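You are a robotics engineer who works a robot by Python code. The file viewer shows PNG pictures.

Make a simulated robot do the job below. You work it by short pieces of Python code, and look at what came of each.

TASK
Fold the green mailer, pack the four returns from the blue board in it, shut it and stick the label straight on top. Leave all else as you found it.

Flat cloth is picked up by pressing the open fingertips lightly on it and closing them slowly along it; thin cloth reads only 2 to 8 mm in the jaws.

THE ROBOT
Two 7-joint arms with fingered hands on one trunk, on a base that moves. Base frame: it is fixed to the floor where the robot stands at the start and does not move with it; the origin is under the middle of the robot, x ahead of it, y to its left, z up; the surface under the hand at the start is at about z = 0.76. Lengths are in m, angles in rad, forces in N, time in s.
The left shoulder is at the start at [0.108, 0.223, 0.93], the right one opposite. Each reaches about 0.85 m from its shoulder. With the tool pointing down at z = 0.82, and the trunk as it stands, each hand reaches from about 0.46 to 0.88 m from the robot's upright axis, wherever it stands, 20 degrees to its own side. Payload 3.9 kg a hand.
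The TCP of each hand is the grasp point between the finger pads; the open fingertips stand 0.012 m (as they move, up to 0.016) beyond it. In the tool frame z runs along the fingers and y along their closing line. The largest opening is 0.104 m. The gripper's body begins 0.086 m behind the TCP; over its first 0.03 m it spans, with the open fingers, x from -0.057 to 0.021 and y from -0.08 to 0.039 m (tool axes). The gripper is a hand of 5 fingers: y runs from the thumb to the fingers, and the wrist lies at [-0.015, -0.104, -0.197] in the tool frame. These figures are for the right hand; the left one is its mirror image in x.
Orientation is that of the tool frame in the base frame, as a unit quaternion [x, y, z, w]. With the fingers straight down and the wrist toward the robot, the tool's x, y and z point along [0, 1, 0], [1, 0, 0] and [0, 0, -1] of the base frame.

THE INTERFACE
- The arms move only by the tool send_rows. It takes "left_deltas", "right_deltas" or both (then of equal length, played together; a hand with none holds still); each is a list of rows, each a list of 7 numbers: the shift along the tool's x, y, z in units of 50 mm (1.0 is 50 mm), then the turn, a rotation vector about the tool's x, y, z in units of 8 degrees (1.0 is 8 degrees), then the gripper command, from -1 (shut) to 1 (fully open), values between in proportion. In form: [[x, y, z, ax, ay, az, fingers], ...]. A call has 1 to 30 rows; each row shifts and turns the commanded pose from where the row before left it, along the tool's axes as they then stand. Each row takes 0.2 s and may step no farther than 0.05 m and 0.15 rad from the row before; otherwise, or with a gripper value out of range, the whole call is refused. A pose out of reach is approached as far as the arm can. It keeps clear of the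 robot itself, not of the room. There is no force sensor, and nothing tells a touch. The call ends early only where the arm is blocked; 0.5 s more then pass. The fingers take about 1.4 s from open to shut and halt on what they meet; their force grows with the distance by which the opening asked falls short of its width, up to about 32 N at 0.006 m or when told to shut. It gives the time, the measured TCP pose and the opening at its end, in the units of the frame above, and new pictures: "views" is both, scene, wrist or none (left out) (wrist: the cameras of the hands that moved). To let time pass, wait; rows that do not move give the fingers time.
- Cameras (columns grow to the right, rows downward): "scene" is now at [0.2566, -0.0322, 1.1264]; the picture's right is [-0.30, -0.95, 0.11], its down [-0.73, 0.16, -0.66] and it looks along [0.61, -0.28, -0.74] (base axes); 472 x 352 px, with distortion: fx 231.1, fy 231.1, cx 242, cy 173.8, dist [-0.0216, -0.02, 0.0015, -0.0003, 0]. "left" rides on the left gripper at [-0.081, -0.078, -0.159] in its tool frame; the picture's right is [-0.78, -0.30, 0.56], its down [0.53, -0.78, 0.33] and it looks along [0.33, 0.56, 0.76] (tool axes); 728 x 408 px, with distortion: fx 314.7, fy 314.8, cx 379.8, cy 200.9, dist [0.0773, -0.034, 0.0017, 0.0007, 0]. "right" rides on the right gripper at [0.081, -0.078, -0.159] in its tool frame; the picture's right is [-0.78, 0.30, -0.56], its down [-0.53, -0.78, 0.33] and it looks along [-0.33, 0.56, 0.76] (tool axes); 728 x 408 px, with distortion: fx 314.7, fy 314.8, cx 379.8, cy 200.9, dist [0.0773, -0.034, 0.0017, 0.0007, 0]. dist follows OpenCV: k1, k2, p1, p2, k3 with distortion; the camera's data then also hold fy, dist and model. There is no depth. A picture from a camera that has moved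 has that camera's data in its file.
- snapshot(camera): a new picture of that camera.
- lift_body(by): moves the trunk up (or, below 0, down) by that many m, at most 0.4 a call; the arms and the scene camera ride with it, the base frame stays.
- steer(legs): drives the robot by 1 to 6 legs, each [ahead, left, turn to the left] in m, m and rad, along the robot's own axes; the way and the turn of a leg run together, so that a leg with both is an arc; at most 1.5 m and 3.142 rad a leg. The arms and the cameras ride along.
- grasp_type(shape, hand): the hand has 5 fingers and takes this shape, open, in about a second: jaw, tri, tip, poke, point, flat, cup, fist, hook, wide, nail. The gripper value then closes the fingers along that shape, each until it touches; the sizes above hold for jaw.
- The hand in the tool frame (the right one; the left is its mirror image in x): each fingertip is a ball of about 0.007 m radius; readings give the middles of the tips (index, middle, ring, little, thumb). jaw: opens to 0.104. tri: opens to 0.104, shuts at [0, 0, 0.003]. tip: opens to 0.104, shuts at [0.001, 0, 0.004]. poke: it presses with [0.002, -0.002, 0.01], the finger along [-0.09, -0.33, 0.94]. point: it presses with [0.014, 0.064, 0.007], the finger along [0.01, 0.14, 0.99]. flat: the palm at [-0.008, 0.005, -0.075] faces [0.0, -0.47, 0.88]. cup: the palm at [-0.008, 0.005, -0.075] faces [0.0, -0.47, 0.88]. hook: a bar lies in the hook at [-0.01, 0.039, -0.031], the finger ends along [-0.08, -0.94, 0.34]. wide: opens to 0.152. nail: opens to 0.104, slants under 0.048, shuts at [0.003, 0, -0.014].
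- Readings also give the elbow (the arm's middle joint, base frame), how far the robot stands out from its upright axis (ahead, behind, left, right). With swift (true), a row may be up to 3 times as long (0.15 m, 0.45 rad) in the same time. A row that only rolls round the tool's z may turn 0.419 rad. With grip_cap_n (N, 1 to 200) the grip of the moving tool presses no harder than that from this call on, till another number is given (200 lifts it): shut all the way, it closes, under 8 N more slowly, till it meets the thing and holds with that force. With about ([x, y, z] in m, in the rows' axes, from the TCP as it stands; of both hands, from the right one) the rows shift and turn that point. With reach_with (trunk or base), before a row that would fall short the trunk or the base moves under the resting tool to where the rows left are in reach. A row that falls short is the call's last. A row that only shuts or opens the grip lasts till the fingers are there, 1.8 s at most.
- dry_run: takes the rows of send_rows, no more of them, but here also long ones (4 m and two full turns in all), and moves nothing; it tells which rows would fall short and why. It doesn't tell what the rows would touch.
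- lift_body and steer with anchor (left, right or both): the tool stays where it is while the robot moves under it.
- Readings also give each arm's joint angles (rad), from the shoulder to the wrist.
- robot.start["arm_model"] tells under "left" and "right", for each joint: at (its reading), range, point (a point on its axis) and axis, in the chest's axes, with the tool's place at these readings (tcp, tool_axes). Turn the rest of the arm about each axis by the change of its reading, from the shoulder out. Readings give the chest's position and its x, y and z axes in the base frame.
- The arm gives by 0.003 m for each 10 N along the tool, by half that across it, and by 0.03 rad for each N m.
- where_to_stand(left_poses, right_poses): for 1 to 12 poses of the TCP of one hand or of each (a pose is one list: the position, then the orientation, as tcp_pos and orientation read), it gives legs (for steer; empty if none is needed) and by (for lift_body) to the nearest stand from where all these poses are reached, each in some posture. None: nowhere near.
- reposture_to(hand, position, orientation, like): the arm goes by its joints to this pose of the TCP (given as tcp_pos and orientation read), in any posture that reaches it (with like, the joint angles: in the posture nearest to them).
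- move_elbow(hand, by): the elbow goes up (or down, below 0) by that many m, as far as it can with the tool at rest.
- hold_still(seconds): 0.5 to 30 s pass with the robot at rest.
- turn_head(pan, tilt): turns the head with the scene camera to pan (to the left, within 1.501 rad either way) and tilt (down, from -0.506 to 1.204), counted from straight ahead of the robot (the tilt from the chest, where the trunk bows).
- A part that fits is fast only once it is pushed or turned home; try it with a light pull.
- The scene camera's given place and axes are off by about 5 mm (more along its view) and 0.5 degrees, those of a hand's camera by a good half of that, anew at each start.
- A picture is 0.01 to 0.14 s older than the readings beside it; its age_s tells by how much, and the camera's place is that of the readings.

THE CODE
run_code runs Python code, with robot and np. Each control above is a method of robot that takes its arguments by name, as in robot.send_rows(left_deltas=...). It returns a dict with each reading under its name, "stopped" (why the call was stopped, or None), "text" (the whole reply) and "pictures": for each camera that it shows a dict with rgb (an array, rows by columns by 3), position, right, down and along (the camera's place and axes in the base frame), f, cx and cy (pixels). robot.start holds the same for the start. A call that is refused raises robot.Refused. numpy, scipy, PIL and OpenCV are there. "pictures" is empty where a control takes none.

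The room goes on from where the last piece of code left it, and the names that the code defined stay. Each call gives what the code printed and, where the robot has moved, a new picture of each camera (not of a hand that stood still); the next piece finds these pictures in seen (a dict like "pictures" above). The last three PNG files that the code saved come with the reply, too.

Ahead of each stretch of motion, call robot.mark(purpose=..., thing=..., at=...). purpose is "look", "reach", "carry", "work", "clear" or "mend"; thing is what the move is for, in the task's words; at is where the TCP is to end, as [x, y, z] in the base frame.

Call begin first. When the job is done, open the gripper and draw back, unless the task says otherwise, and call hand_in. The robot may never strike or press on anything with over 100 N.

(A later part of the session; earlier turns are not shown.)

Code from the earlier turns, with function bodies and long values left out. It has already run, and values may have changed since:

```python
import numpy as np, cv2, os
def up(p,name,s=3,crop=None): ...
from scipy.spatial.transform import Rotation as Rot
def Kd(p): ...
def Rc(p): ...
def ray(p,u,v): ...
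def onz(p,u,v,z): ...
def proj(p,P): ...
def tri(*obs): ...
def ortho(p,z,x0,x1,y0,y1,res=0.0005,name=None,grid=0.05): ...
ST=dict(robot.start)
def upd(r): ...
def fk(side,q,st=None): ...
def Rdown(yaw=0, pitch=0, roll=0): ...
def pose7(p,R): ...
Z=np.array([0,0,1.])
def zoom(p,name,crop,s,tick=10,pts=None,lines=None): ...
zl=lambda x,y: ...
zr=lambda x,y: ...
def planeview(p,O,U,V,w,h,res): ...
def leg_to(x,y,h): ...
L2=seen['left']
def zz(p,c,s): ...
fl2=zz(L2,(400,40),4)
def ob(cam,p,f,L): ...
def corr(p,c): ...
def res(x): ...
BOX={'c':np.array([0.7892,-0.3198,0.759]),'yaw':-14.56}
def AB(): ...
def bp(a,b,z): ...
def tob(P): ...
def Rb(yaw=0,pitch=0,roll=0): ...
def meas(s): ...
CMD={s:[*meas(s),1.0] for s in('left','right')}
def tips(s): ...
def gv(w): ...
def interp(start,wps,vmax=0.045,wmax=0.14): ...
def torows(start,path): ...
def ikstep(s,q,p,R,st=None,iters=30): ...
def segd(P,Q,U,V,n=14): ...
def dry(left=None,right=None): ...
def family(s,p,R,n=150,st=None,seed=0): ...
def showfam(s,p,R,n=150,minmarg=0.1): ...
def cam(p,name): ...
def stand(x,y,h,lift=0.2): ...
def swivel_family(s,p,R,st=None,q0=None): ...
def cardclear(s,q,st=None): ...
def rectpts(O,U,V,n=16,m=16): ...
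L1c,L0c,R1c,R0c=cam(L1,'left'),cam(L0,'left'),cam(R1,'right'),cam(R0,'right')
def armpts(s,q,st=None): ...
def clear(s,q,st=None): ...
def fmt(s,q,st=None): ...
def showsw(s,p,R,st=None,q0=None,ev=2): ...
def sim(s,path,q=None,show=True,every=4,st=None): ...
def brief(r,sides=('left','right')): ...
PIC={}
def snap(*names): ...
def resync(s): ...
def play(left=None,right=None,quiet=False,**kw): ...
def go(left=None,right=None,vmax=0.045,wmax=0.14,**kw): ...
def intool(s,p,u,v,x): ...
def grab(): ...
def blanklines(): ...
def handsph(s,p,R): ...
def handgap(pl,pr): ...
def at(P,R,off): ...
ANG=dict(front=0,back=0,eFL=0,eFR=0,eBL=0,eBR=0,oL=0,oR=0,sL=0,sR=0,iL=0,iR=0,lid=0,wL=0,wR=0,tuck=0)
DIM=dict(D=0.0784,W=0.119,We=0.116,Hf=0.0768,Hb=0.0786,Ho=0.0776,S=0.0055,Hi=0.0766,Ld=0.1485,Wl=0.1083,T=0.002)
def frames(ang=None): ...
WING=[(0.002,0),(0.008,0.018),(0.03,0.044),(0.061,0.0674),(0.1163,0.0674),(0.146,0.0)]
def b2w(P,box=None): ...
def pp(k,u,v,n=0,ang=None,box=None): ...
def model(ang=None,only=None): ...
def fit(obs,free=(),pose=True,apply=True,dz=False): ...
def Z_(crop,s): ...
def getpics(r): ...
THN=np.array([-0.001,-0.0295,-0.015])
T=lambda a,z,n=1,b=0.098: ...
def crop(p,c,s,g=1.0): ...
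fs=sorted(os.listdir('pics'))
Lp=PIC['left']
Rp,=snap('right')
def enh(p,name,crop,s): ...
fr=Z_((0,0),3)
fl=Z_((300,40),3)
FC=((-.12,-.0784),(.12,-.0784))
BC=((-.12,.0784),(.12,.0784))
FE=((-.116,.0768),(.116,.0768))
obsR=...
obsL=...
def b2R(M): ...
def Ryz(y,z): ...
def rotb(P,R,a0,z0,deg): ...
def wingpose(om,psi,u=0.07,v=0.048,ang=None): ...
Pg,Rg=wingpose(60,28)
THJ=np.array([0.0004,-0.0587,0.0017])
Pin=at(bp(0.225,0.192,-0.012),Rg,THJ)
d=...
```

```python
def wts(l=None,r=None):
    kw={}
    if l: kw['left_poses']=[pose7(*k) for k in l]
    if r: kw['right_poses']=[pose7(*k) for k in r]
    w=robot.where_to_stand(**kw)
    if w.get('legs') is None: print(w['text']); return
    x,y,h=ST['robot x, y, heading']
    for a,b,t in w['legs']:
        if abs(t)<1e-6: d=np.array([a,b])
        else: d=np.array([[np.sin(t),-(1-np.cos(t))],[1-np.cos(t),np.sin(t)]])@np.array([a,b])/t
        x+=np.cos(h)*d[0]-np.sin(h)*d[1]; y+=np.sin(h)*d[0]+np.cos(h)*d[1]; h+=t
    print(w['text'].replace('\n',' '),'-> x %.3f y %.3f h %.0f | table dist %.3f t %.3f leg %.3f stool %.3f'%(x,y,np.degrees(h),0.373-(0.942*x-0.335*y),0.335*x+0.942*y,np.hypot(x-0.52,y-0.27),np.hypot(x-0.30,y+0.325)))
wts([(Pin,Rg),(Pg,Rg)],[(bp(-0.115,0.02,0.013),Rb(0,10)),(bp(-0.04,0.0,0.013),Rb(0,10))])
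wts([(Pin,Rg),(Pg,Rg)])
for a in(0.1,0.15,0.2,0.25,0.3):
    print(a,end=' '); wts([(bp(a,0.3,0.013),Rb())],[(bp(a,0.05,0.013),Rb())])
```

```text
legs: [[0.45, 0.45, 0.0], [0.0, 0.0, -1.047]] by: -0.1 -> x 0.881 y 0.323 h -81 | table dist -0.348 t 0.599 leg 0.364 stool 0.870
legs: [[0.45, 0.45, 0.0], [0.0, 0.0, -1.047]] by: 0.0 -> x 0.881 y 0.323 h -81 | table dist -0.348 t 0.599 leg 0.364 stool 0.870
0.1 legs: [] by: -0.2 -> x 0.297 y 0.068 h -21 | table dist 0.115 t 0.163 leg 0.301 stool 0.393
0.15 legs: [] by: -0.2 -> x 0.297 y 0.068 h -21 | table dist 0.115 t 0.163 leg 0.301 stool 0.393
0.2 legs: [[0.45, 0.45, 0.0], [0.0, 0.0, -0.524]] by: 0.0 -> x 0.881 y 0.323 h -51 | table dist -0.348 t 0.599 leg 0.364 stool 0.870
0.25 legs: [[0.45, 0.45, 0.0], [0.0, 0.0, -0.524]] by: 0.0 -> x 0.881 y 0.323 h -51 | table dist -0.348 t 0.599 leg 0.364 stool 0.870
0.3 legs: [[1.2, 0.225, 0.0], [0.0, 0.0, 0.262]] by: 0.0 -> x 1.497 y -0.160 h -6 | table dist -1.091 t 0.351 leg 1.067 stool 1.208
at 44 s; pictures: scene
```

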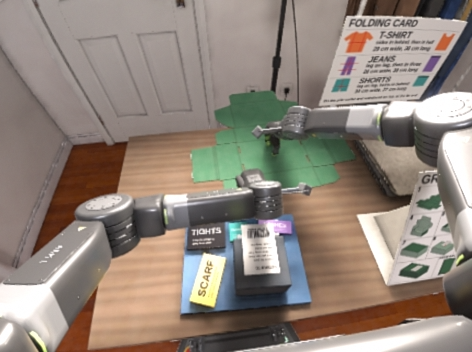

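```python
Pg,Rg=wingpose(60,30,u=0.062); Pin=at(bp(0.217,0.192,-0.012),Rg,THJ)
for hd_,lf in((-45,0.1),(-52,0.12),(-58,0.14),(-62,0.16)):
    st=stand(0.2976,0.068,np.radians(hd_),lf); sh=fk('left',ST['left_joint angles'],st)[2][1]; shr=fk('right',ST['right_joint angles'],st)[2][1]
    print(hd_,lf,'left wrist dist insert %.3f grip %.3f'%(d(sh,Pin,Rg,1),d(sh,Pg,Rg,1)),'right front pin %.3f floor pin %.3f'%(d(shr,bp(-0.115,0.02,0.013),Rb(0,10),-1),d(shr,bp(-0.04,0.0,0.013),Rb(0,10),-1)))
st=stand(0.2976,0.068,np.radians(-56),0.13)
print('left insert'); showsw('left',Pin,Rg,st,ST['left_joint angles'],ev=3)
print('left lift1'); showsw('left',*rotb(Pg,Rg,-0.0784,0.002,55),st,ST['left_joint angles'],ev=3)
print('right front pin'); showsw('right',bp(-0.115,0.03,0.013),Rb(0,10),st,ST['right_joint angles'])
print('right floor pin'); showsw('right',bp(-0.03,0.0,0.013),Rb(0,10),st,ST['right_joint angles'])
```

```text
-45 0.1 left wrist dist insert 0.589 grip 0.587 right front pin 0.400 floor pin 0.473
-52 0.12 left wrist dist insert 0.582 grip 0.579 right front pin 0.439 floor pin 0.512
-58 0.14 left wrist dist insert 0.582 grip 0.577 right front pin 0.474 floor pin 0.547
-62 0.16 left wrist dist insert 0.587 grip 0.581 right front pin 0.500 floor pin 0.573
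left insert
   [ 1.69  0.92 -2.38  0.95  0.98  0.65  0.38] elbow [0.841 0.114 1.06 ] card/printer/sign/table [0.554 0.289 0.434 0.087]
   [ 1.48  1.   -1.91  0.95  0.51  0.54  0.59] elbow [0.839 0.141 1.028] card/printer/sign/table [0.554 0.289 0.434 0.087]
   [ 1.25  1.01 -1.45  0.95  0.03  0.5   0.85] elbow [0.831 0.155 0.995] card/printer/sign/table [0.554 0.289 0.434 0.087]
   [ 1.03  0.97 -1.01  0.95 -0.46  0.53  1.12] elbow [0.82  0.16  0.961] card/printer/sign/table [0.554 0.286 0.434 0.087]
   [ 0.85  0.86 -0.55  0.95 -0.96  0.64  1.35] elbow [0.802 0.153 0.922] card/printer/sign/table [0.554 0.273 0.434 0.087]
   [ 0.77  0.67 -0.08  0.95 -1.45  0.84  1.46] elbow [0.774 0.124 0.882] card/printer/sign/table [0.553 0.242 0.434 0.087]
   [ 0.81  0.44  0.39  0.95 -1.91  1.1   1.43] elbow [0.743 0.068 0.86 ] card/printer/sign/table [0.537 0.192 0.434 0.087]
   [ 0.96  0.23  0.85  0.95 -2.36  1.32  1.28] elbow [0.722 0.002 0.873] card/printer/sign/table [0.496 0.145 0.434 0.087]
   [ 1.18  0.12  1.32  0.95 -2.82  1.46  1.05] elbow [ 0.719 -0.051  0.918] card/printer/sign/table [0.453 0.145 0.434 0.087]
left lift1
   [ 2.31  1.46 -2.41  2.11 -1.12 -0.47  1.3 ] elbow [0.811 0.288 1.096] card/printer/sign/table [0.487 0.289 0.451 0.259]
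   [ 1.8   1.49 -1.87  2.11 -1.09 -0.42  1.23] elbow [0.809 0.292 1.079] card/printer/sign/table [0.487 0.289 0.451 0.259]
   [ 1.29  1.49 -1.33  2.11 -1.07 -0.38  1.18] elbow [0.808 0.294 1.067] card/printer/sign/table [0.487 0.289 0.451 0.259]
   [ 0.78  1.47 -0.79  2.11 -1.02 -0.33  1.11] elbow [0.806 0.296 1.051] card/printer/sign/table [0.487 0.289 0.451 0.259]
   [ 0.38  1.37 -0.32  2.11 -0.83 -0.24  0.85] elbow [0.799 0.298 1.016] card/printer/sign/table [0.487 0.289 0.451 0.256]
   [ 0.27  1.26 -0.14  2.11 -0.38 -0.16  0.32] elbow [0.79  0.295 0.981] card/printer/sign/table [0.487 0.289 0.451 0.221]
   [ 0.25  1.18 -0.07  2.11  0.12 -0.15 -0.22] elbow [0.783 0.29  0.958] card/printer/sign/table [0.487 0.289 0.451 0.198]
   [ 0.24  1.09 -0.    2.11  0.61 -0.19 -0.77] elbow [0.774 0.282 0.932] card/printer/sign/table [0.487 0.289 0.451 0.172]
   [ 0.26  0.9   0.11  2.11  1.03 -0.35 -1.31] elbow [0.751 0.257 0.882] card/printer/sign/table [0.487 0.283 0.451 0.122]
   [ 0.37  0.5   0.31  2.11  1.16 -0.74 -1.7 ] elbow [0.694 0.172 0.808] card/printer/sign/table [0.487 0.231 0.451 0.048]
   [ 0.57  0.08  0.56  2.11  1.06 -1.18 -1.96] elbow [0.627 0.046 0.791] card/printer/sign/table [0.487 0.122 0.451 0.031]
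   [ 0.86 -0.25  0.88  2.11  0.88 -1.58 -2.23] elbow [ 0.581 -0.07   0.846] card/printer/sign/table [0.365 0.007 0.451 0.086]
right front pin
   [ 2.15 -0.29 -2.52  1.64 -2.71  0.48 -0.82] elbow [ 0.394 -0.283  1.196] card/printer/sign/table [0.154 0.118 0.384 0.111]
   [ 2.02 -0.14 -2.34  1.64 -2.57  0.59 -1.2 ] elbow [ 0.369 -0.328  1.162] card/printer/sign/table [0.122 0.118 0.384 0.111]
   [ 1.83  0.01 -2.12  1.64 -2.52  0.73 -1.54] elbow [ 0.34  -0.365  1.107] card/printer/sign/table [0.091 0.118 0.384 0.111]
   [ 1.6   0.11 -1.85  1.64 -2.54  0.89 -1.84] elbow [ 0.313 -0.38   1.038] card/printer/sign/table [0.071 0.118 0.384 0.111]
   [ 1.35  0.14 -1.57  1.64 -2.61  1.03 -2.12] elbow [ 0.293 -0.37   0.965] card/printer/sign/table [0.063 0.118 0.384 0.111]
   [ 1.1   0.1  -1.28  1.64 -2.72  1.16 -2.39] elbow [ 0.283 -0.334  0.897] card/printer/sign/table [0.067 0.118 0.384 0.111]
right floor pin
   [ 1.99 -0.31 -2.51  1.2  -2.22  0.27 -1.43] elbow [ 0.406 -0.29   1.147] card/printer/sign/table [0.13  0.183 0.298 0.111]
   [ 1.86 -0.18 -2.26  1.2  -2.17  0.43 -1.77] elbow [ 0.384 -0.325  1.113] card/printer/sign/table [0.097 0.183 0.298 0.111]
   [ 1.68 -0.07 -1.96  1.2  -2.25  0.61 -2.04] elbow [ 0.361 -0.348  1.06 ] card/printer/sign/table [0.068 0.182 0.298 0.111]
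   [ 1.47 -0.02 -1.64  1.2  -2.38  0.78 -2.28] elbow [ 0.344 -0.349  1.   ] card/printer/sign/table [0.057 0.177 0.298 0.111]
   [ 1.26 -0.04 -1.32  1.2  -2.54  0.92 -2.51] elbow [ 0.336 -0.328  0.942] card/printer/sign/table [0.059 0.165 0.298 0.111]
   [ 1.07 -0.12 -1.01  1.2  -2.72  1.03 -2.76] elbow [ 0.339 -0.288  0.894] card/printer/sign/table [0.081 0.145 0.298 0.111]
at 44 s; pictures: none, as the robot has not moved
```

```python
print('table far edge in box frame',tob([onz(L1c,742/2,208/2,0.761),onz(L1c,1010/2,78/2,0.761),onz(cam(L2,'left'),*fl2(5,735),0.761),onz(cam(L2,'left'),*fl2(1030,66),0.761)]))
Ri=Rb(-52,27); Pi=at(bp(0.215,0.1555,-0.011),Ri,THN)
nt=lambda n,t:(0.942*n+0.335*t,-0.335*n+0.942*t)
for nm,(x_,y_),hd_,lf in(('B',nt(0.30,0.135),-50,0.17),('C',(0.2976,0.068),-65,0.15),('A',(0.2976,0.068),-42,0.08)):
    st=stand(x_,y_,np.radians(hd_),lf); print('==',nm,x_,y_,'leg %.3f'%np.hypot(x_-0.52,y_-0.27))
    sh=fk('left',ST['left_joint angles'],st)[2][1]; print('left dist %.3f'%d(sh,Pi,Ri,1))
    for lab,P in(('front pin',bp(-0.112,0.05,0.013)),('floor pin',bp(-0.04,0.03,0.013))):
        f=swivel_family('right',P,Rb(0,10),st,ST['right_joint angles'])
        for q in f[:5:2]: print('  ',lab,fmt('right',q,st))
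```

```text
table far edge in box frame [[ 0.1806  0.5023  0.    ]
 [ 0.1603  0.1619  0.    ]
 [ 0.1737  0.2581  0.    ]
 [ 0.1457 -0.2322  0.    ]]
== B 0.327825 0.02667 leg 0.310
left dist 0.597
   front pin [ 1.97 -0.24 -2.51  1.75 -2.75  0.72 -0.79] elbow [ 0.448 -0.321  1.205] card/printer/sign/table [0.154 0.113 0.393 0.111]
   front pin [ 1.79 -0.05 -2.3   1.75 -2.71  0.83 -1.14] elbow [ 0.416 -0.373  1.156] card/printer/sign/table [0.105 0.113 0.393 0.111]
   front pin [ 1.58  0.1  -2.06  1.75 -2.71  0.95 -1.47] elbow [ 0.381 -0.403  1.091] card/printer/sign/table [0.058 0.112 0.393 0.111]
   floor pin [ 1.89 -0.25 -2.51  1.44 -2.61  0.51 -1.01] elbow [ 0.452 -0.324  1.181] card/printer/sign/table [0.144 0.165 0.326 0.111]
   floor pin [ 1.74 -0.09 -2.27  1.44 -2.55  0.64 -1.37] elbow [ 0.426 -0.365  1.14 ] card/printer/sign/table [0.099 0.165 0.326 0.111]
   floor pin [ 1.55  0.03 -2.    1.44 -2.57  0.77 -1.68] elbow [ 0.397 -0.389  1.082] card/printer/sign/table [0.05  0.165 0.326 0.111]
== C 0.2976 0.068 leg 0.300
left dist 0.582
   front pin [ 1.85 -0.31 -2.27  1.42 -2.48  0.54 -1.42] elbow [ 0.35  -0.296  1.14 ] card/printer/sign/table [0.142 0.113 0.393 0.111]
   front pin [ 1.65 -0.19 -2.03  1.42 -2.47  0.69 -1.75] elbow [ 0.322 -0.323  1.083] card/printer/sign/table [0.118 0.112 0.393 0.111]
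   front pin [ 1.42 -0.11 -1.77  1.42 -2.54  0.85 -2.05] elbow [ 0.298 -0.326  1.015] card/printer/sign/table [0.105 0.112 0.393 0.111]
   floor pin [ 1.66 -0.38 -2.14  0.99 -2.08  0.46 -2.05] elbow [ 0.365 -0.281  1.084] card/printer/sign/table [0.128 0.162 0.326 0.111]
   floor pin [ 1.48 -0.3  -1.83  0.99 -2.26  0.63 -2.28] elbow [ 0.347 -0.291  1.034] card/printer/sign/table [0.113 0.157 0.326 0.111]
   floor pin [ 1.28 -0.28 -1.51  0.99 -2.45  0.77 -2.5 ] elbow [ 0.335 -0.279  0.982] card/printer/sign/table [0.112 0.147 0.326 0.111]
== A 0.2976 0.068 leg 0.300
left dist 0.597
   front pin [ 2.41 -0.05 -2.49  1.98 -2.58  0.66 -0.83] elbow [ 0.431 -0.313  1.2  ] card/printer/sign/table [0.153 0.113 0.393 0.111]
   front pin [ 2.24  0.14 -2.3   1.98 -2.5   0.82 -1.16] elbow [ 0.41  -0.372  1.153] card/printer/sign/table [0.103 0.113 0.393 0.111]
   front pin [ 2.02  0.29 -2.05  1.98 -2.48  0.99 -1.45] elbow [ 0.388 -0.415  1.085] card/printer/sign/table [0.048 0.112 0.393 0.111]
   floor pin [ 2.31 -0.04 -2.49  1.69 -2.42  0.5  -1.09] elbow [ 0.441 -0.325  1.172] card/printer/sign/table [0.137 0.165 0.326 0.111]
   floor pin [ 2.16  0.13 -2.26  1.69 -2.35  0.67 -1.42] elbow [ 0.421 -0.375  1.127] card/printer/sign/table [0.086 0.165 0.326 0.111]
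   floor pin [ 1.94  0.25 -1.99  1.69 -2.37  0.86 -1.69] elbow [ 0.401 -0.41   1.064] card/printer/sign/table [0.028 0.165 0.326 0.111]
at 44 s; pictures: none, as the robot has not moved
```

```python
def simstand(s,P,R,q,s0,s1,n=12):
    mc=np.ones(4)*9;me=0
    for t in np.linspace(0,1,n):
        st=stand(*(np.array(s0)*(1-t)+np.array(s1)*t)); q,e=ikstep(s,q,P,R,st); mc=np.minimum(mc,clear(s,q,st)); me=max(me,e)
    print(s,'stand change: min clear',np.round(mc,3),'err %.4f'%me,fmt(s,q,st)); return q
Ph=np.array([0.68,-0.30,1.08]); Rh=Rdown(-30,10)
pr=interp(CMD['right'],[(CMD['right'][0]+0.05*Z,None,None,2),(Ph,Rh,None)])
q=sim('right',pr,every=3)
s0=(0.2976,0.068,-0.372,0.2); s1=(0.2976,0.068,np.radians(-63),0.2); s2=(0.2976,0.068,np.radians(-63),0.15)
q=simstand('right',Ph,Rh,q,s0,s1); q=simstand('right',Ph,Rh,q,s1,s2)
Pm=at(bp(0.06,0.24,0.10),Ri,THN)
pl=interp(CMD['left'],[(CMD['left'][0]+0.04*Z,None,gv(0.044),2),(Pm,Ri,None,6)])
q=sim('left',pl,every=3); print(handgap(pl,pr))
q=simstand('left',Pm,Ri,q,s0,s1); q=simstand('left',Pm,Ri,q,s1,s2)
q=sim('left',interp((Pm,Ri,0),[(at(bp(0.2,0.18,0.04),Ri,THN),None,None),(Pi,None,None)]),q=q,st=stand(*s2),every=2)
```

```text
2 [ 1.71  0.62 -2.06  1.51 -2.15  0.75 -1.95] elbow [ 0.431 -0.414  1.175] card/printer/sign/table [0.132 0.28  0.27  0.202] err 0.0001
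5 [ 1.95  0.79 -2.01  1.89 -2.17  1.05 -1.77] elbow [ 0.375 -0.439  1.23 ] card/printer/sign/table [0.181 0.302 0.321 0.31 ] err 0.0000
8 [ 2.2   0.89 -1.92  2.12 -2.02  1.32 -1.69] elbow [ 0.326 -0.444  1.275] card/printer/sign/table [0.249 0.363 0.379 0.399] err 0.0000
right rows 9 min clear [0.106 0.263 0.255 0.141] max err 0.0001
right stand change: min clear [0.25  0.363 0.379 0.4  ] err 0.0000 [ 2.01  0.02 -1.73  1.49 -1.88  0.97 -2.04] elbow [ 0.261 -0.32   1.282] card/printer/sign/table [0.263 0.363 0.379 0.4  ]
right stand change: min clear [0.26  0.363 0.379 0.345] err 0.0001 [ 2.16  0.03 -1.64  1.5  -1.8   1.07 -2.08] elbow [ 0.263 -0.331  1.251] card/printer/sign/table [0.26  0.363 0.38  0.345]
2 [ 1.1   0.12 -1.53  1.61  0.25 -1.47  1.5 ] elbow [0.672 0.182 0.997] card/printer/sign/table [0.328 0.128 0.461 0.147] err 0.0000
5 [ 1.2   0.37 -1.54  1.57  0.33 -0.9   1.22] elbow [0.701 0.257 1.031] card/printer/sign/table [0.447 0.191 0.468 0.161] err 0.0001
8 [ 1.47  0.43 -1.88  1.23  0.86 -0.13  0.76] elbow [0.723 0.27  1.106] card/printer/sign/table [0.557 0.302 0.494 0.174] err 0.0001
9 [ 1.67  0.28 -2.38  1.02  1.07  0.3   0.89] elbow [0.724 0.223 1.159] card/printer/sign/table [0.592 0.344 0.507 0.179] err 0.0002
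left rows 10 min clear [0.291 0.095 0.461 0.122] max err 0.0002
[0.063 0.067 0.075 0.08  0.09  0.117 0.158 0.206 0.262 0.295]
left stand change: min clear [0.568 0.344 0.507 0.179] err 0.0002 [-0.41  1.47 -0.01  1.76  0.02 -0.1   1.4 ] elbow [0.801 0.293 1.12 ] card/printer/sign/table [0.568 0.344 0.507 0.179]
left stand change: min clear [0.539 0.299 0.506 0.179] err 0.0002 [-1.15  1.4   0.94  1.9   0.92 -0.18  0.52] elbow [0.793 0.307 1.081] card/printer/sign/table [0.539 0.299 0.507 0.179]
1 [-1.15  1.7   0.77  1.56  1.45  0.06  0.16] elbow [0.833 0.224 1.106] card/printer/sign/table [0.539 0.299 0.468 0.149] err 0.0001
3 [-1.15  2.23  0.15  1.14  1.6   0.55  0.64] elbow [0.839 0.067 1.145] card/printer/sign/table [0.539 0.299 0.439 0.119] err 0.0000
5 [-1.15  2.23  0.19  1.22  1.76  0.48  0.43] elbow [0.839 0.066 1.146] card/printer/sign/table [0.539 0.299 0.425 0.107] err 0.0509
left rows 6 min clear [0.539 0.299 0.425 0.107] max err 0.0509
at 44 s; pictures: none, as the robot has not moved
```

```python
for (a,b,z,yw,pt) in((-0.02,0.2,0.10,-15,8),(0.0,0.16,0.08,-25,10),(-0.05,0.12,0.08,-10,8),(0.03,0.2,0.08,-35,15)):
    print('---',a,b,z,yw,pt)
    Rm=Rb(yw,pt); Pm=at(bp(a,b,z),Rm,THN)
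    pl=interp(CMD['left'],[(CMD['left'][0]+0.04*Z,None,gv(0.044),2),(Pm,Rm,None,4)])
    q=sim('left',pl,show=False); print(handgap(pl,pr).min())
    q=simstand('left',Pm,Rm,q,s0,s1); q=simstand('left',Pm,Rm,q,s1,s2)
    q=sim('left',interp((Pm,Rm,0),[(at(bp(0.2,0.18,0.04),Ri,THN),Ri,None),(Pi,None,None)]),q=q,st=stand(*s2),every=2)
```

```text
--- -0.02 0.2 0.1 -15 8
left rows 7 min clear [0.291 0.095 0.455 0.122] max err 0.0000
0.057
left stand change: min clear [0.465 0.254 0.466 0.189] err 0.0000 [ 1.01  1.36 -1.34  2.08  0.46 -1.19  1.55] elbow [0.824 0.226 1.113] card/printer/sign/table [0.465 0.254 0.466 0.189]
left stand change: min clear [0.465 0.254 0.466 0.189] err 0.0001 [ 1.12  1.47 -1.24  2.22  0.59 -1.27  1.49] elbow [0.829 0.233 1.081] card/printer/sign/table [0.465 0.254 0.466 0.189]
1 [ 1.08  1.48 -1.27  1.97  0.51 -0.82  1.31] elbow [0.828 0.236 1.08 ] card/printer/sign/table [0.52  0.291 0.447 0.167] err 0.0000
3 [ 1.09  1.4  -1.31  1.63  0.6  -0.38  1.02] elbow [0.833 0.216 1.066] card/printer/sign/table [0.539 0.299 0.438 0.143] err 0.0000
5 [ 1.73  1.16 -2.28  1.14  0.9   0.26  0.89] elbow [0.847 0.133 1.096] card/printer/sign/table [0.539 0.299 0.439 0.119] err 0.0001
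7 [ 1.51  0.99 -2.2   0.89  1.    0.36  0.87] elbow [0.84  0.082 1.056] card/printer/sign/table [0.539 0.299 0.417 0.068] err 0.0001
left rows 8 min clear [0.491 0.271 0.417 0.068] max err 0.0001
--- 0.0 0.16 0.08 -25 10
left rows 7 min clear [0.291 0.095 0.424 0.122] max err 0.0001
0.05
left stand change: min clear [0.457 0.247 0.424 0.169] err 0.0000 [ 1.03  1.27 -1.38  1.94  0.41 -1.01  1.43] elbow [0.827 0.199 1.097] card/printer/sign/table [0.457 0.252 0.424 0.169]
left stand change: min clear [0.457 0.252 0.424 0.169] err 0.0001 [ 1.14  1.37 -1.29  2.09  0.53 -1.1   1.36] elbow [0.836 0.205 1.065] card/printer/sign/table [0.457 0.252 0.424 0.169]
1 [ 1.11  1.4  -1.32  1.81  0.52 -0.63  1.17] elbow [0.834 0.214 1.066] card/printer/sign/table [0.532 0.299 0.42  0.149] err 0.0001
3 [ 1.3   1.32 -1.58  1.41  0.93 -0.13  0.65] elbow [0.84  0.186 1.065] card/printer/sign/table [0.539 0.299 0.429 0.129] err 0.0001
5 [ 1.58  1.09 -2.18  1.02  0.91  0.29  0.89] elbow [0.845 0.111 1.074] card/printer/sign/table [0.539 0.299 0.428 0.093] err 0.0001
6 [ 1.49  1.   -2.16  0.89  0.95  0.35  0.89] elbow [0.84  0.085 1.054] card/printer/sign/table [0.539 0.299 0.417 0.068] err 0.0001
left rows 7 min clear [0.493 0.276 0.417 0.068] max err 0.0001
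--- -0.05 0.12 0.08 -10 8
left rows 6 min clear [0.291 0.095 0.407 0.122] max err 0.0000
0.031
left stand change: min clear [0.372 0.206 0.407 0.169] err 0.0000 [ 1.01  1.06 -1.32  2.    0.39 -1.46  1.66] elbow [0.822 0.142 1.062] card/printer/sign/table [0.372 0.214 0.407 0.169]
left stand change: min clear [0.372 0.214 0.407 0.169] err 0.0001 [ 1.13  1.13 -1.24  2.15  0.49 -1.58  1.62] elbow [0.838 0.139 1.026] card/printer/sign/table [0.372 0.214 0.407 0.169]
1 [ 1.08  1.3  -1.25  1.97  0.42 -1.03  1.41] elbow [0.837 0.189 1.048] card/printer/sign/table [0.459 0.254 0.401 0.153] err 0.0001
3 [ 1.07  1.34 -1.29  1.66  0.47 -0.47  1.15] elbow [0.835 0.2   1.054] card/printer/sign/table [0.539 0.299 0.412 0.136] err 0.0000
5 [ 1.74  1.16 -2.31  1.14  0.94  0.26  0.86] elbow [0.847 0.131 1.098] card/printer/sign/table [0.539 0.299 0.439 0.119] err 0.0000
7 [ 1.52  0.99 -2.24  0.89  1.04  0.37  0.85] elbow [0.84  0.08  1.059] card/printer/sign/table [0.539 0.299 0.417 0.068] err 0.0001
left rows 8 min clear [0.414 0.23  0.401 0.068] max err 0.0001
--- 0.03 0.2 0.08 -35 15
left rows 7 min clear [0.291 0.095 0.447 0.122] max err 0.0001
0.062
left stand change: min clear [0.526 0.283 0.459 0.167] err 0.0001 [ 0.99  1.42 -1.41  1.89  0.33 -0.66  1.37] elbow [0.821 0.241 1.12 ] card/printer/sign/table [0.526 0.284 0.459 0.167]
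left stand change: min clear [0.526 0.284 0.459 0.166] err 0.0001 [ 1.1   1.54 -1.33  2.04  0.49 -0.72  1.25] elbow [0.823 0.252 1.091] card/printer/sign/table [0.526 0.284 0.459 0.166]
1 [ 1.12  1.43 -1.37  1.66  0.62 -0.32  0.97] elbow [0.832 0.223 1.072] card/printer/sign/table [0.539 0.299 0.441 0.143] err 0.0000
3 [ 1.74  1.16 -2.31  1.14  0.93  0.26  0.87] elbow [0.847 0.132 1.097] card/printer/sign/table [0.539 0.299 0.439 0.119] err 0.0000
5 [ 1.52  0.99 -2.23  0.89  1.03  0.37  0.86] elbow [0.84  0.08  1.058] card/printer/sign/table [0.539 0.299 0.417 0.068] err 0.0001
left rows 6 min clear [0.539 0.299 0.417 0.068] max err 0.0002
at 44 s; pictures: none, as the robot has not moved
```

```python
Rm=Rb(-25,10); Pm=at(bp(0.0,0.16,0.08),Rm,THN)
robot.mark(purpose="reach",thing="left wing of the mailer's lid, past the table's far edge",at=list(map(float,Pi)))
pl=interp(CMD['left'],[(CMD['left'][0]+0.04*Z,None,gv(0.02),2),(Pm,Rm,gv(0.044),6)])
r=play(left=pl,right=pr,grip_cap_n=200)
r=upd(robot.steer(legs=[[0,0,float(np.radians(-63)-ST['robot x, y, heading'][2])]],anchor='both')); brief(r); print(ST['robot x, y, heading'])
```

```text
t 47.0 stopped None
left tcp(box) [0.0284 0.1464 0.0714] off mm(a,b,z) [-0.7 -1.2  1.1] rot [-0.001 -0.004  0.003] w 0.0433
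    q [1.26, 0.22, -1.477, 1.229, 0.609, -0.86, 0.915] clear [0.455 0.246 0.425 0.17 ]
right tcp(box) [-0.122  -0.012   0.3202] off mm(a,b,z) [0.3 1.8 1.2] rot [0.001 0.004 0.004] w 0.0364
    q [2.192, 0.887, -1.901, 2.126, -2.018, 1.337, -1.693] clear [0.25  0.363 0.383 0.399]
t 53.2 stopped None
left tcp(box) [0.0298 0.1509 0.0701] off mm(a,b,z) [ 0.7  3.3 -0.2] rot [-0.004  0.003  0.   ] w 0.0433
    q [1.023, 1.272, -1.367, 1.946, 0.412, -1.007, 1.431] clear [0.463 0.253 0.43  0.17 ]
right tcp(box) [-0.1225 -0.0097  0.3195] off mm(a,b,z) [-0.2  4.   0.5] rot [-0.004  0.001  0.004] w 0.0364
    q [2.009, 0.021, -1.717, 1.496, -1.894, 0.995, -2.033] clear [0.269 0.364 0.384 0.4  ]
[0.3001, 0.0646, -1.094]
at 53 s; pictures: scene, right, left
```

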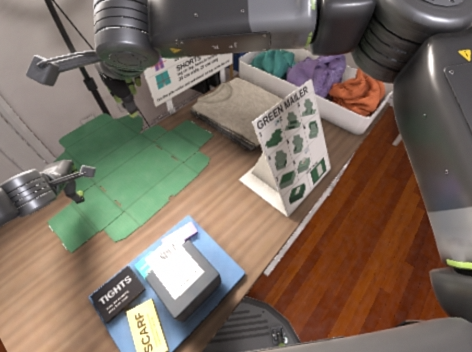

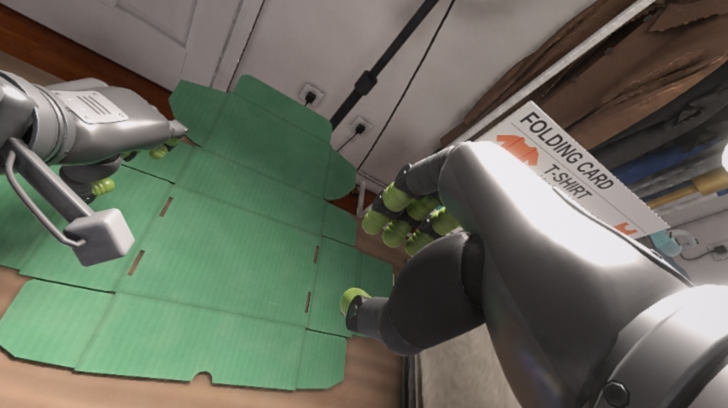

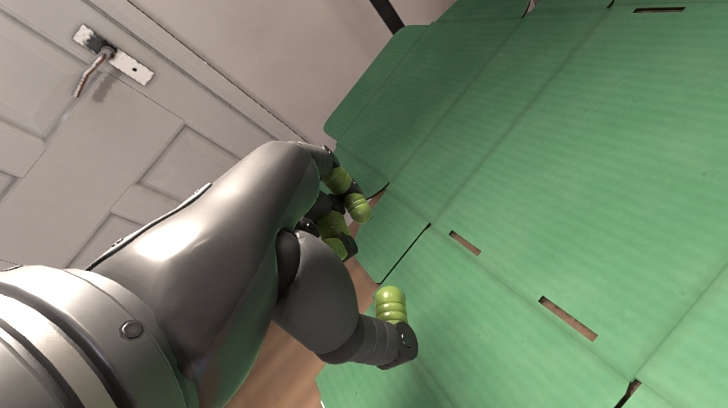

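```python
r=upd(robot.lift_body(by=-0.05,anchor='both')); brief(r); print(ST['chest position'],ST['chest axes'][0])
r=upd(robot.turn_head(pan=0.62,tilt=0.72))
pl=interp(CMD['left'],[(at(bp(0.203,0.188,0.035),Ri,THN),Ri,None,7)]); sim('left',pl,show=False)
r=play(left=pl,views='both'); print(ST['left_fingertips'],tob(tips('left'))[[0,4]])
snap('right')
zoom(PIC['left'],'a.png',(250,0,728,408),3,tick=0,lines=model())
zoom(PIC['right'],'b.png',(60,40,400,240),4,tick=0,lines=model(),pts=tips('left'))
```

```text
t 54.8 stopped None
left tcp(box) [0.0298 0.1514 0.0705] off mm(a,b,z) [0.7 3.9 0.2] rot [-0.006  0.002  0.   ] w 0.0433
    q [1.126, 1.354, -1.29, 2.065, 0.538, -1.091, 1.349] clear [0.462 0.254 0.429 0.171]
right tcp(box) [-0.1214 -0.009   0.3211] off mm(a,b,z) [0.8 4.8 2.1] rot [-0.004  0.001  0.004] w 0.0364
    q [2.131, 0.026, -1.634, 1.48, -1.798, 1.075, -2.094] clear [0.264 0.364 0.383 0.347]
[0.299, 0.0673, 1.11] [0.4584, -0.883, -0.1008]
left rows 7 min clear [0.484 0.269 0.422 0.114] max err 0.0001
t 59.4 stopped None
left tcp(box) [0.225  0.1634 0.0367] off mm(a,b,z) [0.9 0.8 1.7] rot [-0.009 -0.001  0.   ] w 0.0433
    q [1.744, 1.101, -2.419, 1.075, 1.037, 0.34, 0.843] clear [0.548 0.303 0.45  0.116]
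[[-0.0006, 0.0297, -0.0147], [0.0087, -0.0031, -0.0472], [0.0246, -0.0069, -0.0552], [0.0356, -0.0078, -0.0609], [-0.0009, -0.0306, -0.0146]] [[0.2367 0.1476 0.0635]
 [0.2035 0.1895 0.0355]]
at 59 s; pictures: scene, left, a.png, b.png
```

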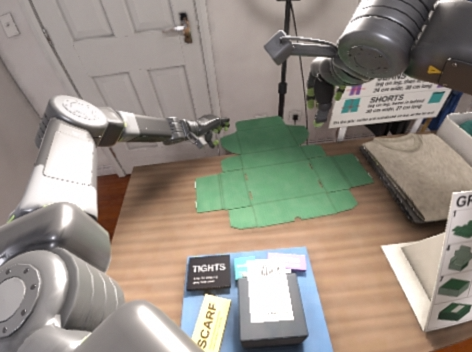

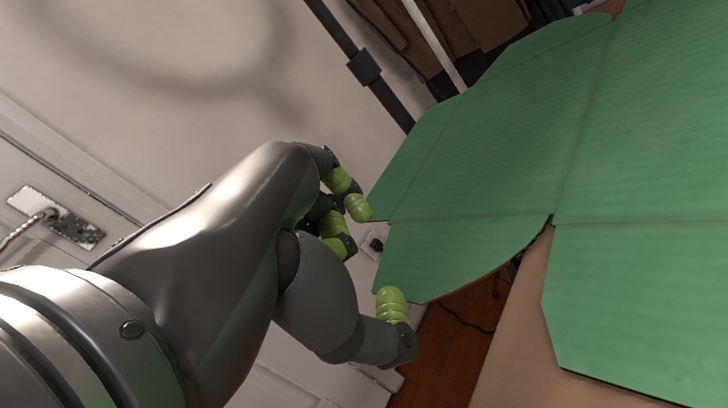

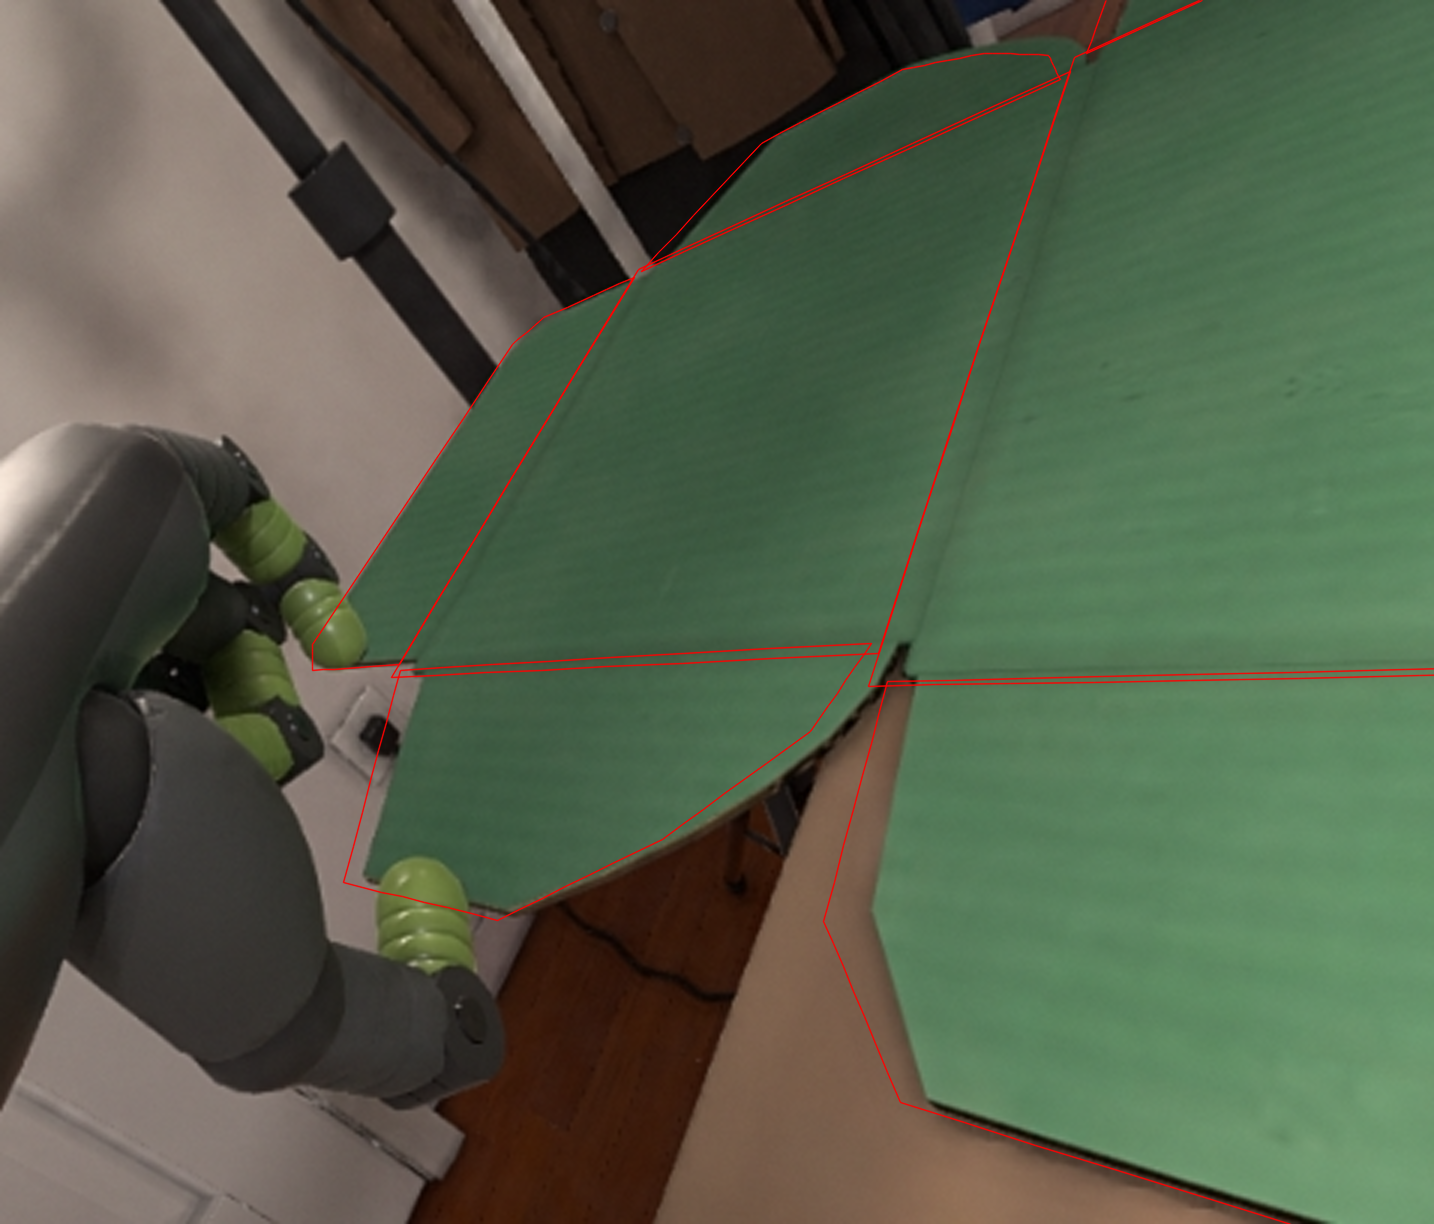

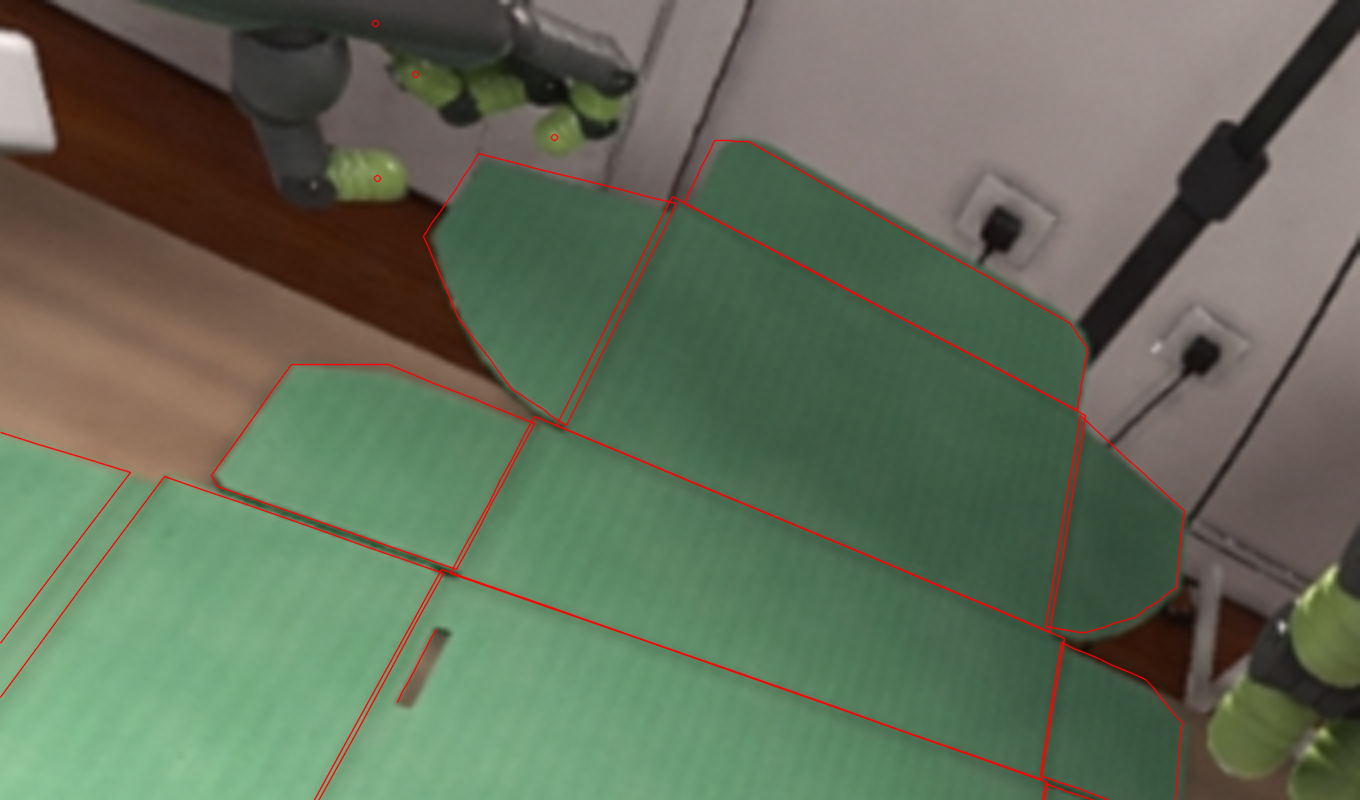

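```python
Lp=PIC['left']; f=Z_((250,0),3)
obs=[(Lp,'eBL',.0584,.071,*f(930,1101)),(Lp,'wL',.061,.070,*f(515,911)),(Lp,'wL',.1163,.070,*f(366,876)),(Lp,'back',(-.11,.0786),(.11,.0786),*f(925,615),'l'),(Lp,'back',(-.11,.0786),(.11,.0786),*f(1070,125),'l'),(Lp,'lid',(-.11,.1485),(.11,.1485),*f(450,612),'l'),(Lp,'eBL',(0,0),(.078,0),*f(1300,668),'l'),(Lp,'eBL',(.0,.071),(.06,.071),*f(1300,1214),'l'),(Lp,'wR',.061,.070,*f(903,68))]
fit(obs,dz=True,apply=False); fit(obs,apply=False)
for uv in((515,911),(640,860),(760,795),(850,718),(900,660),(873,912),(912,682),(790,830),(665,1200)): print(uv,tob(onz(Lp,*f(*uv),0.763)))
```

```text
box [ 0.7977 -0.3242  0.7581] yaw -17.10 moved [-2.7 -2.4 -2.9] {} res [ 1.1 -0.6  1.4  2.3 -1.5  1.6 -3.5 -0.5 -1.8  1.  -1.3  4.   0.1]
box [ 0.7966 -0.3228  0.761 ] yaw -17.04 moved [-4.2 -1.4 -0. ] {} res [ 2.2  0.3 -0.1  2.1 -3.5  1.3 -3.7 -0.8 -3.5 -1.4 -0.7  3.9 -2.3]
(515, 911) [0.2145 0.1729 0.002 ]
(640, 860) [0.1899 0.1575 0.002 ]
(760, 795) [0.1703 0.1411 0.002 ]
(850, 718) [0.1585 0.1234 0.002 ]
(900, 660) [0.1528 0.1101 0.002 ]
(873, 912) [0.146  0.1601 0.002 ]
(912, 682) [0.1497 0.1153 0.002 ]
(790, 830) [0.1627 0.1476 0.002 ]
(665, 1200) [0.1642 0.2091 0.002 ]
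at 59 s; pictures: none, as the robot has not moved
```

```python
A,B=AB(); BOX['c']=BOX['c']-0.0035*A-0.002*B
CMD['left'][0]=CMD['left'][0]+0.0008*A+0.001*B+0.001*Z
THN=np.array([-0.001,-0.0303,-0.0146]); Ri=Rb(-52,27)
pl=interp(CMD['left'],[(at(bp(0.205,0.186,-0.014),Ri,THN),Ri,None,4),(at(bp(0.221,0.161,-0.014),Ri,THN),Ri,None,3)]); sim('left',pl,show=False)
r=play(left=pl,views='both'); print(ST['left_fingertips'],tob(tips('left'))[[0,4]])
snap('right')
zoom(PIC['left'],'a.png',(250,100,628,408),3,tick=0,lines=model())
zoom(PIC['right'],'b.png',(60,40,400,240),4,tick=0)
```

```text
left rows 7 min clear [0.545 0.302 0.42  0.065] max err 0.0000
t 61.9 stopped None
left tcp(box) [ 0.2418  0.1342 -0.0138] off mm(a,b,z) [-0.7 -0.9 -0.5] rot [-0.008  0.002 -0.   ] w 0.0433
    q [1.461, 0.949, -2.208, 0.806, 0.955, 0.393, 0.946] clear [0.546 0.302 0.423 0.067]
[[-0.0006, 0.0297, -0.0147], [0.0087, -0.0031, -0.0472], [0.0246, -0.0069, -0.0552], [0.0356, -0.0078, -0.0609], [-0.0009, -0.0306, -0.0146]] [[ 0.2535  0.1184  0.0129]
 [ 0.2202  0.1603 -0.0149]]
at 62 s; pictures: scene, left, a.png, b.png
```

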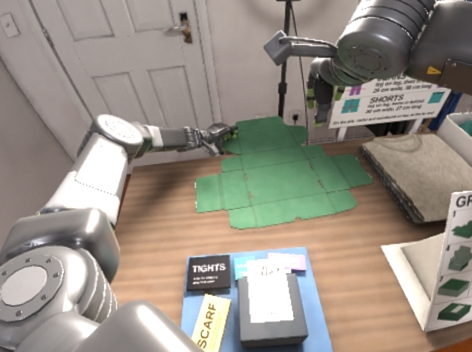

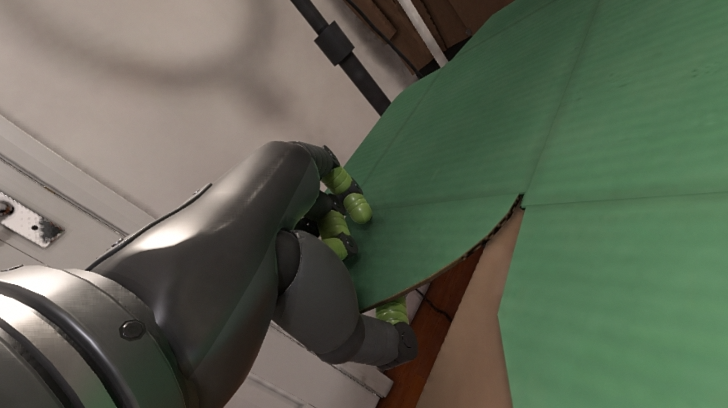

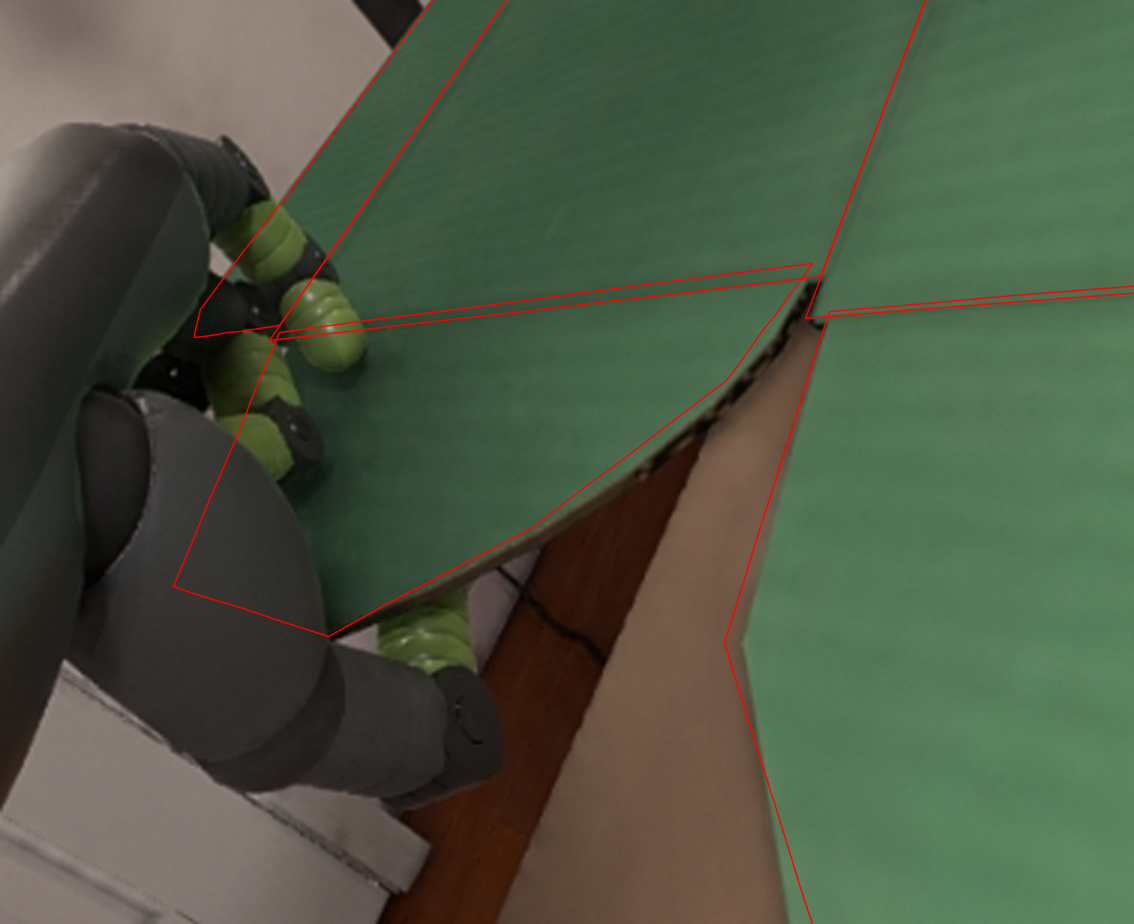

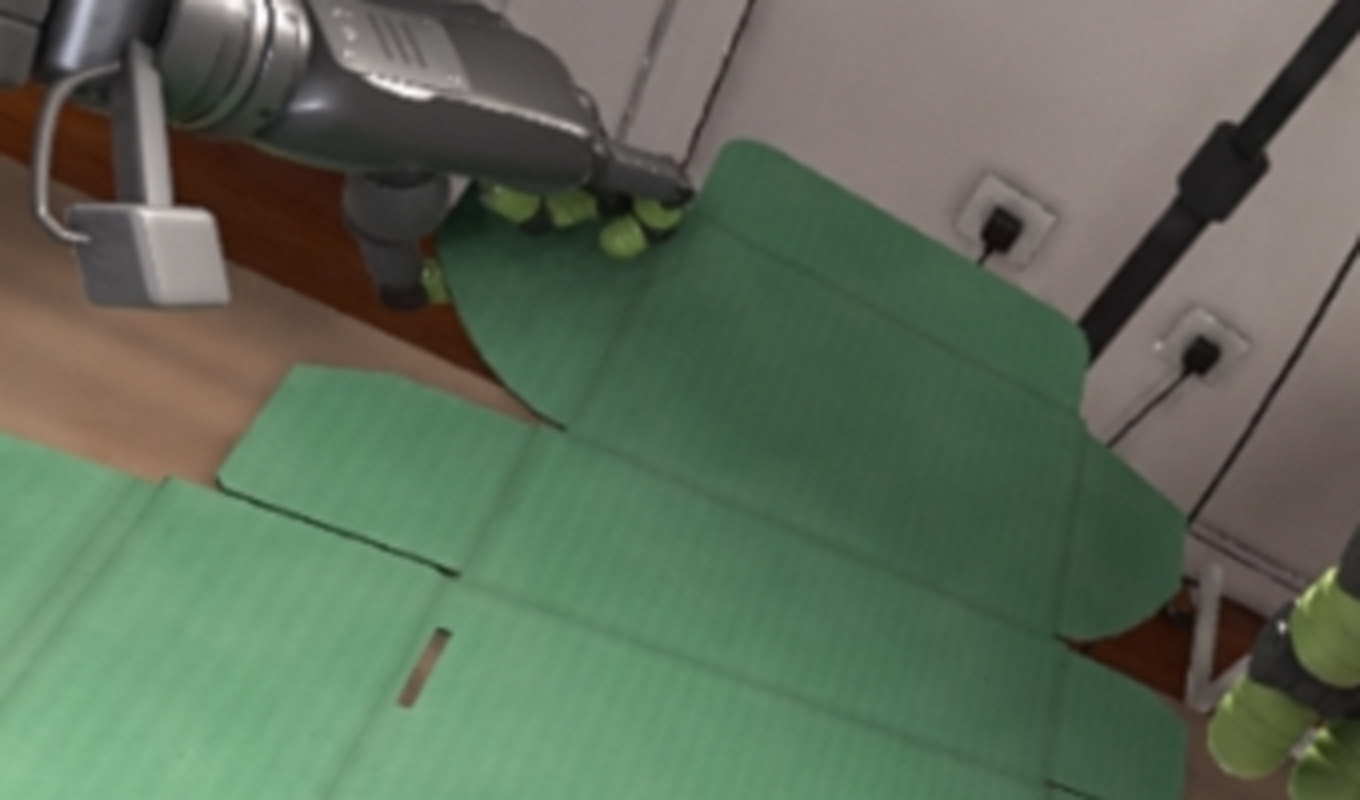

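```python
from scipy.spatial.transform import Slerp
def slerp(Ra,Rb_,t): return Ra@Rot.from_rotvec(Rot.from_matrix(Ra.T@Rb_).as_rotvec()*t).as_matrix()
def thn(w): return np.array([-0.001-0.002*(1-w/0.044),-(w/2+0.0083),-0.0146])
_,Rf=wingpose(85,35)
def wingstep(om):
    t=om/85; R=slerp(Ri,Rf,t); O,U,V,N=frames({'wL':om})['wL']; P=b2w(O+0.065*U+0.0545*V-0.0092*N)
    c=(b2R(np.eye(3))@N)@R[:,1]; w=max(0,0.0165/c-0.0166)
    return (at(P,R,thn(w)),R,gv(w)),w
for om in(0,15,30,45,60,85): print(om,wingstep(om)[1])
robot.mark(purpose="work",thing="left wing of the mailer's lid (fold it up and hold it)",at=list(map(float,wingstep(85)[0][0])))
pl=interp(CMD['left'],[(*wingstep(0)[0],3)]+[wingstep(om)[0] for om in(6,12,18,24,30,36,42)]); sim('left',pl,show=False)
r=play(left=pl,views='both',grip_cap_n=8); print(ST['left_fingertips'],tob(tips('left'))[[0,4]])
snap('right'); ANG['wL']=42
zoom(PIC['left'],'a.png',(250,0,728,408),2.5,tick=0,lines=model())
zoom(PIC['right'],'b.png',(0,20,440,408),3,tick=0,lines=model())
```

```text
0 0.019744372865656907
15 0.01045121532688982
30 0.005353604391329463
45 0.002428010442584675
60 0.0007953941257560562
85 0
left rows 10 min clear [0.546 0.303 0.411 0.066] max err 0.0001
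t 64.4 stopped None
left tcp(box) [0.233  0.1422 0.0222] off mm(a,b,z) [-0.1  0.6 -0.5] rot [-0.007  0.003  0.005] w 0.0133
    q [1.66, 1.042, -2.26, 1.007, 0.49, 0.272, 0.951] clear [0.547 0.302 0.415 0.11 ]
[[-0.0025, 0.0128, -0.0138], [0.0079, -0.0035, -0.0584], [0.025, -0.007, -0.064], [0.0362, -0.0071, -0.0703], [-0.0029, -0.015, -0.0149]] [[0.2288 0.1324 0.0379]
 [0.2202 0.1575 0.0296]]
at 64 s; pictures: scene, left, a.png, b.png
```

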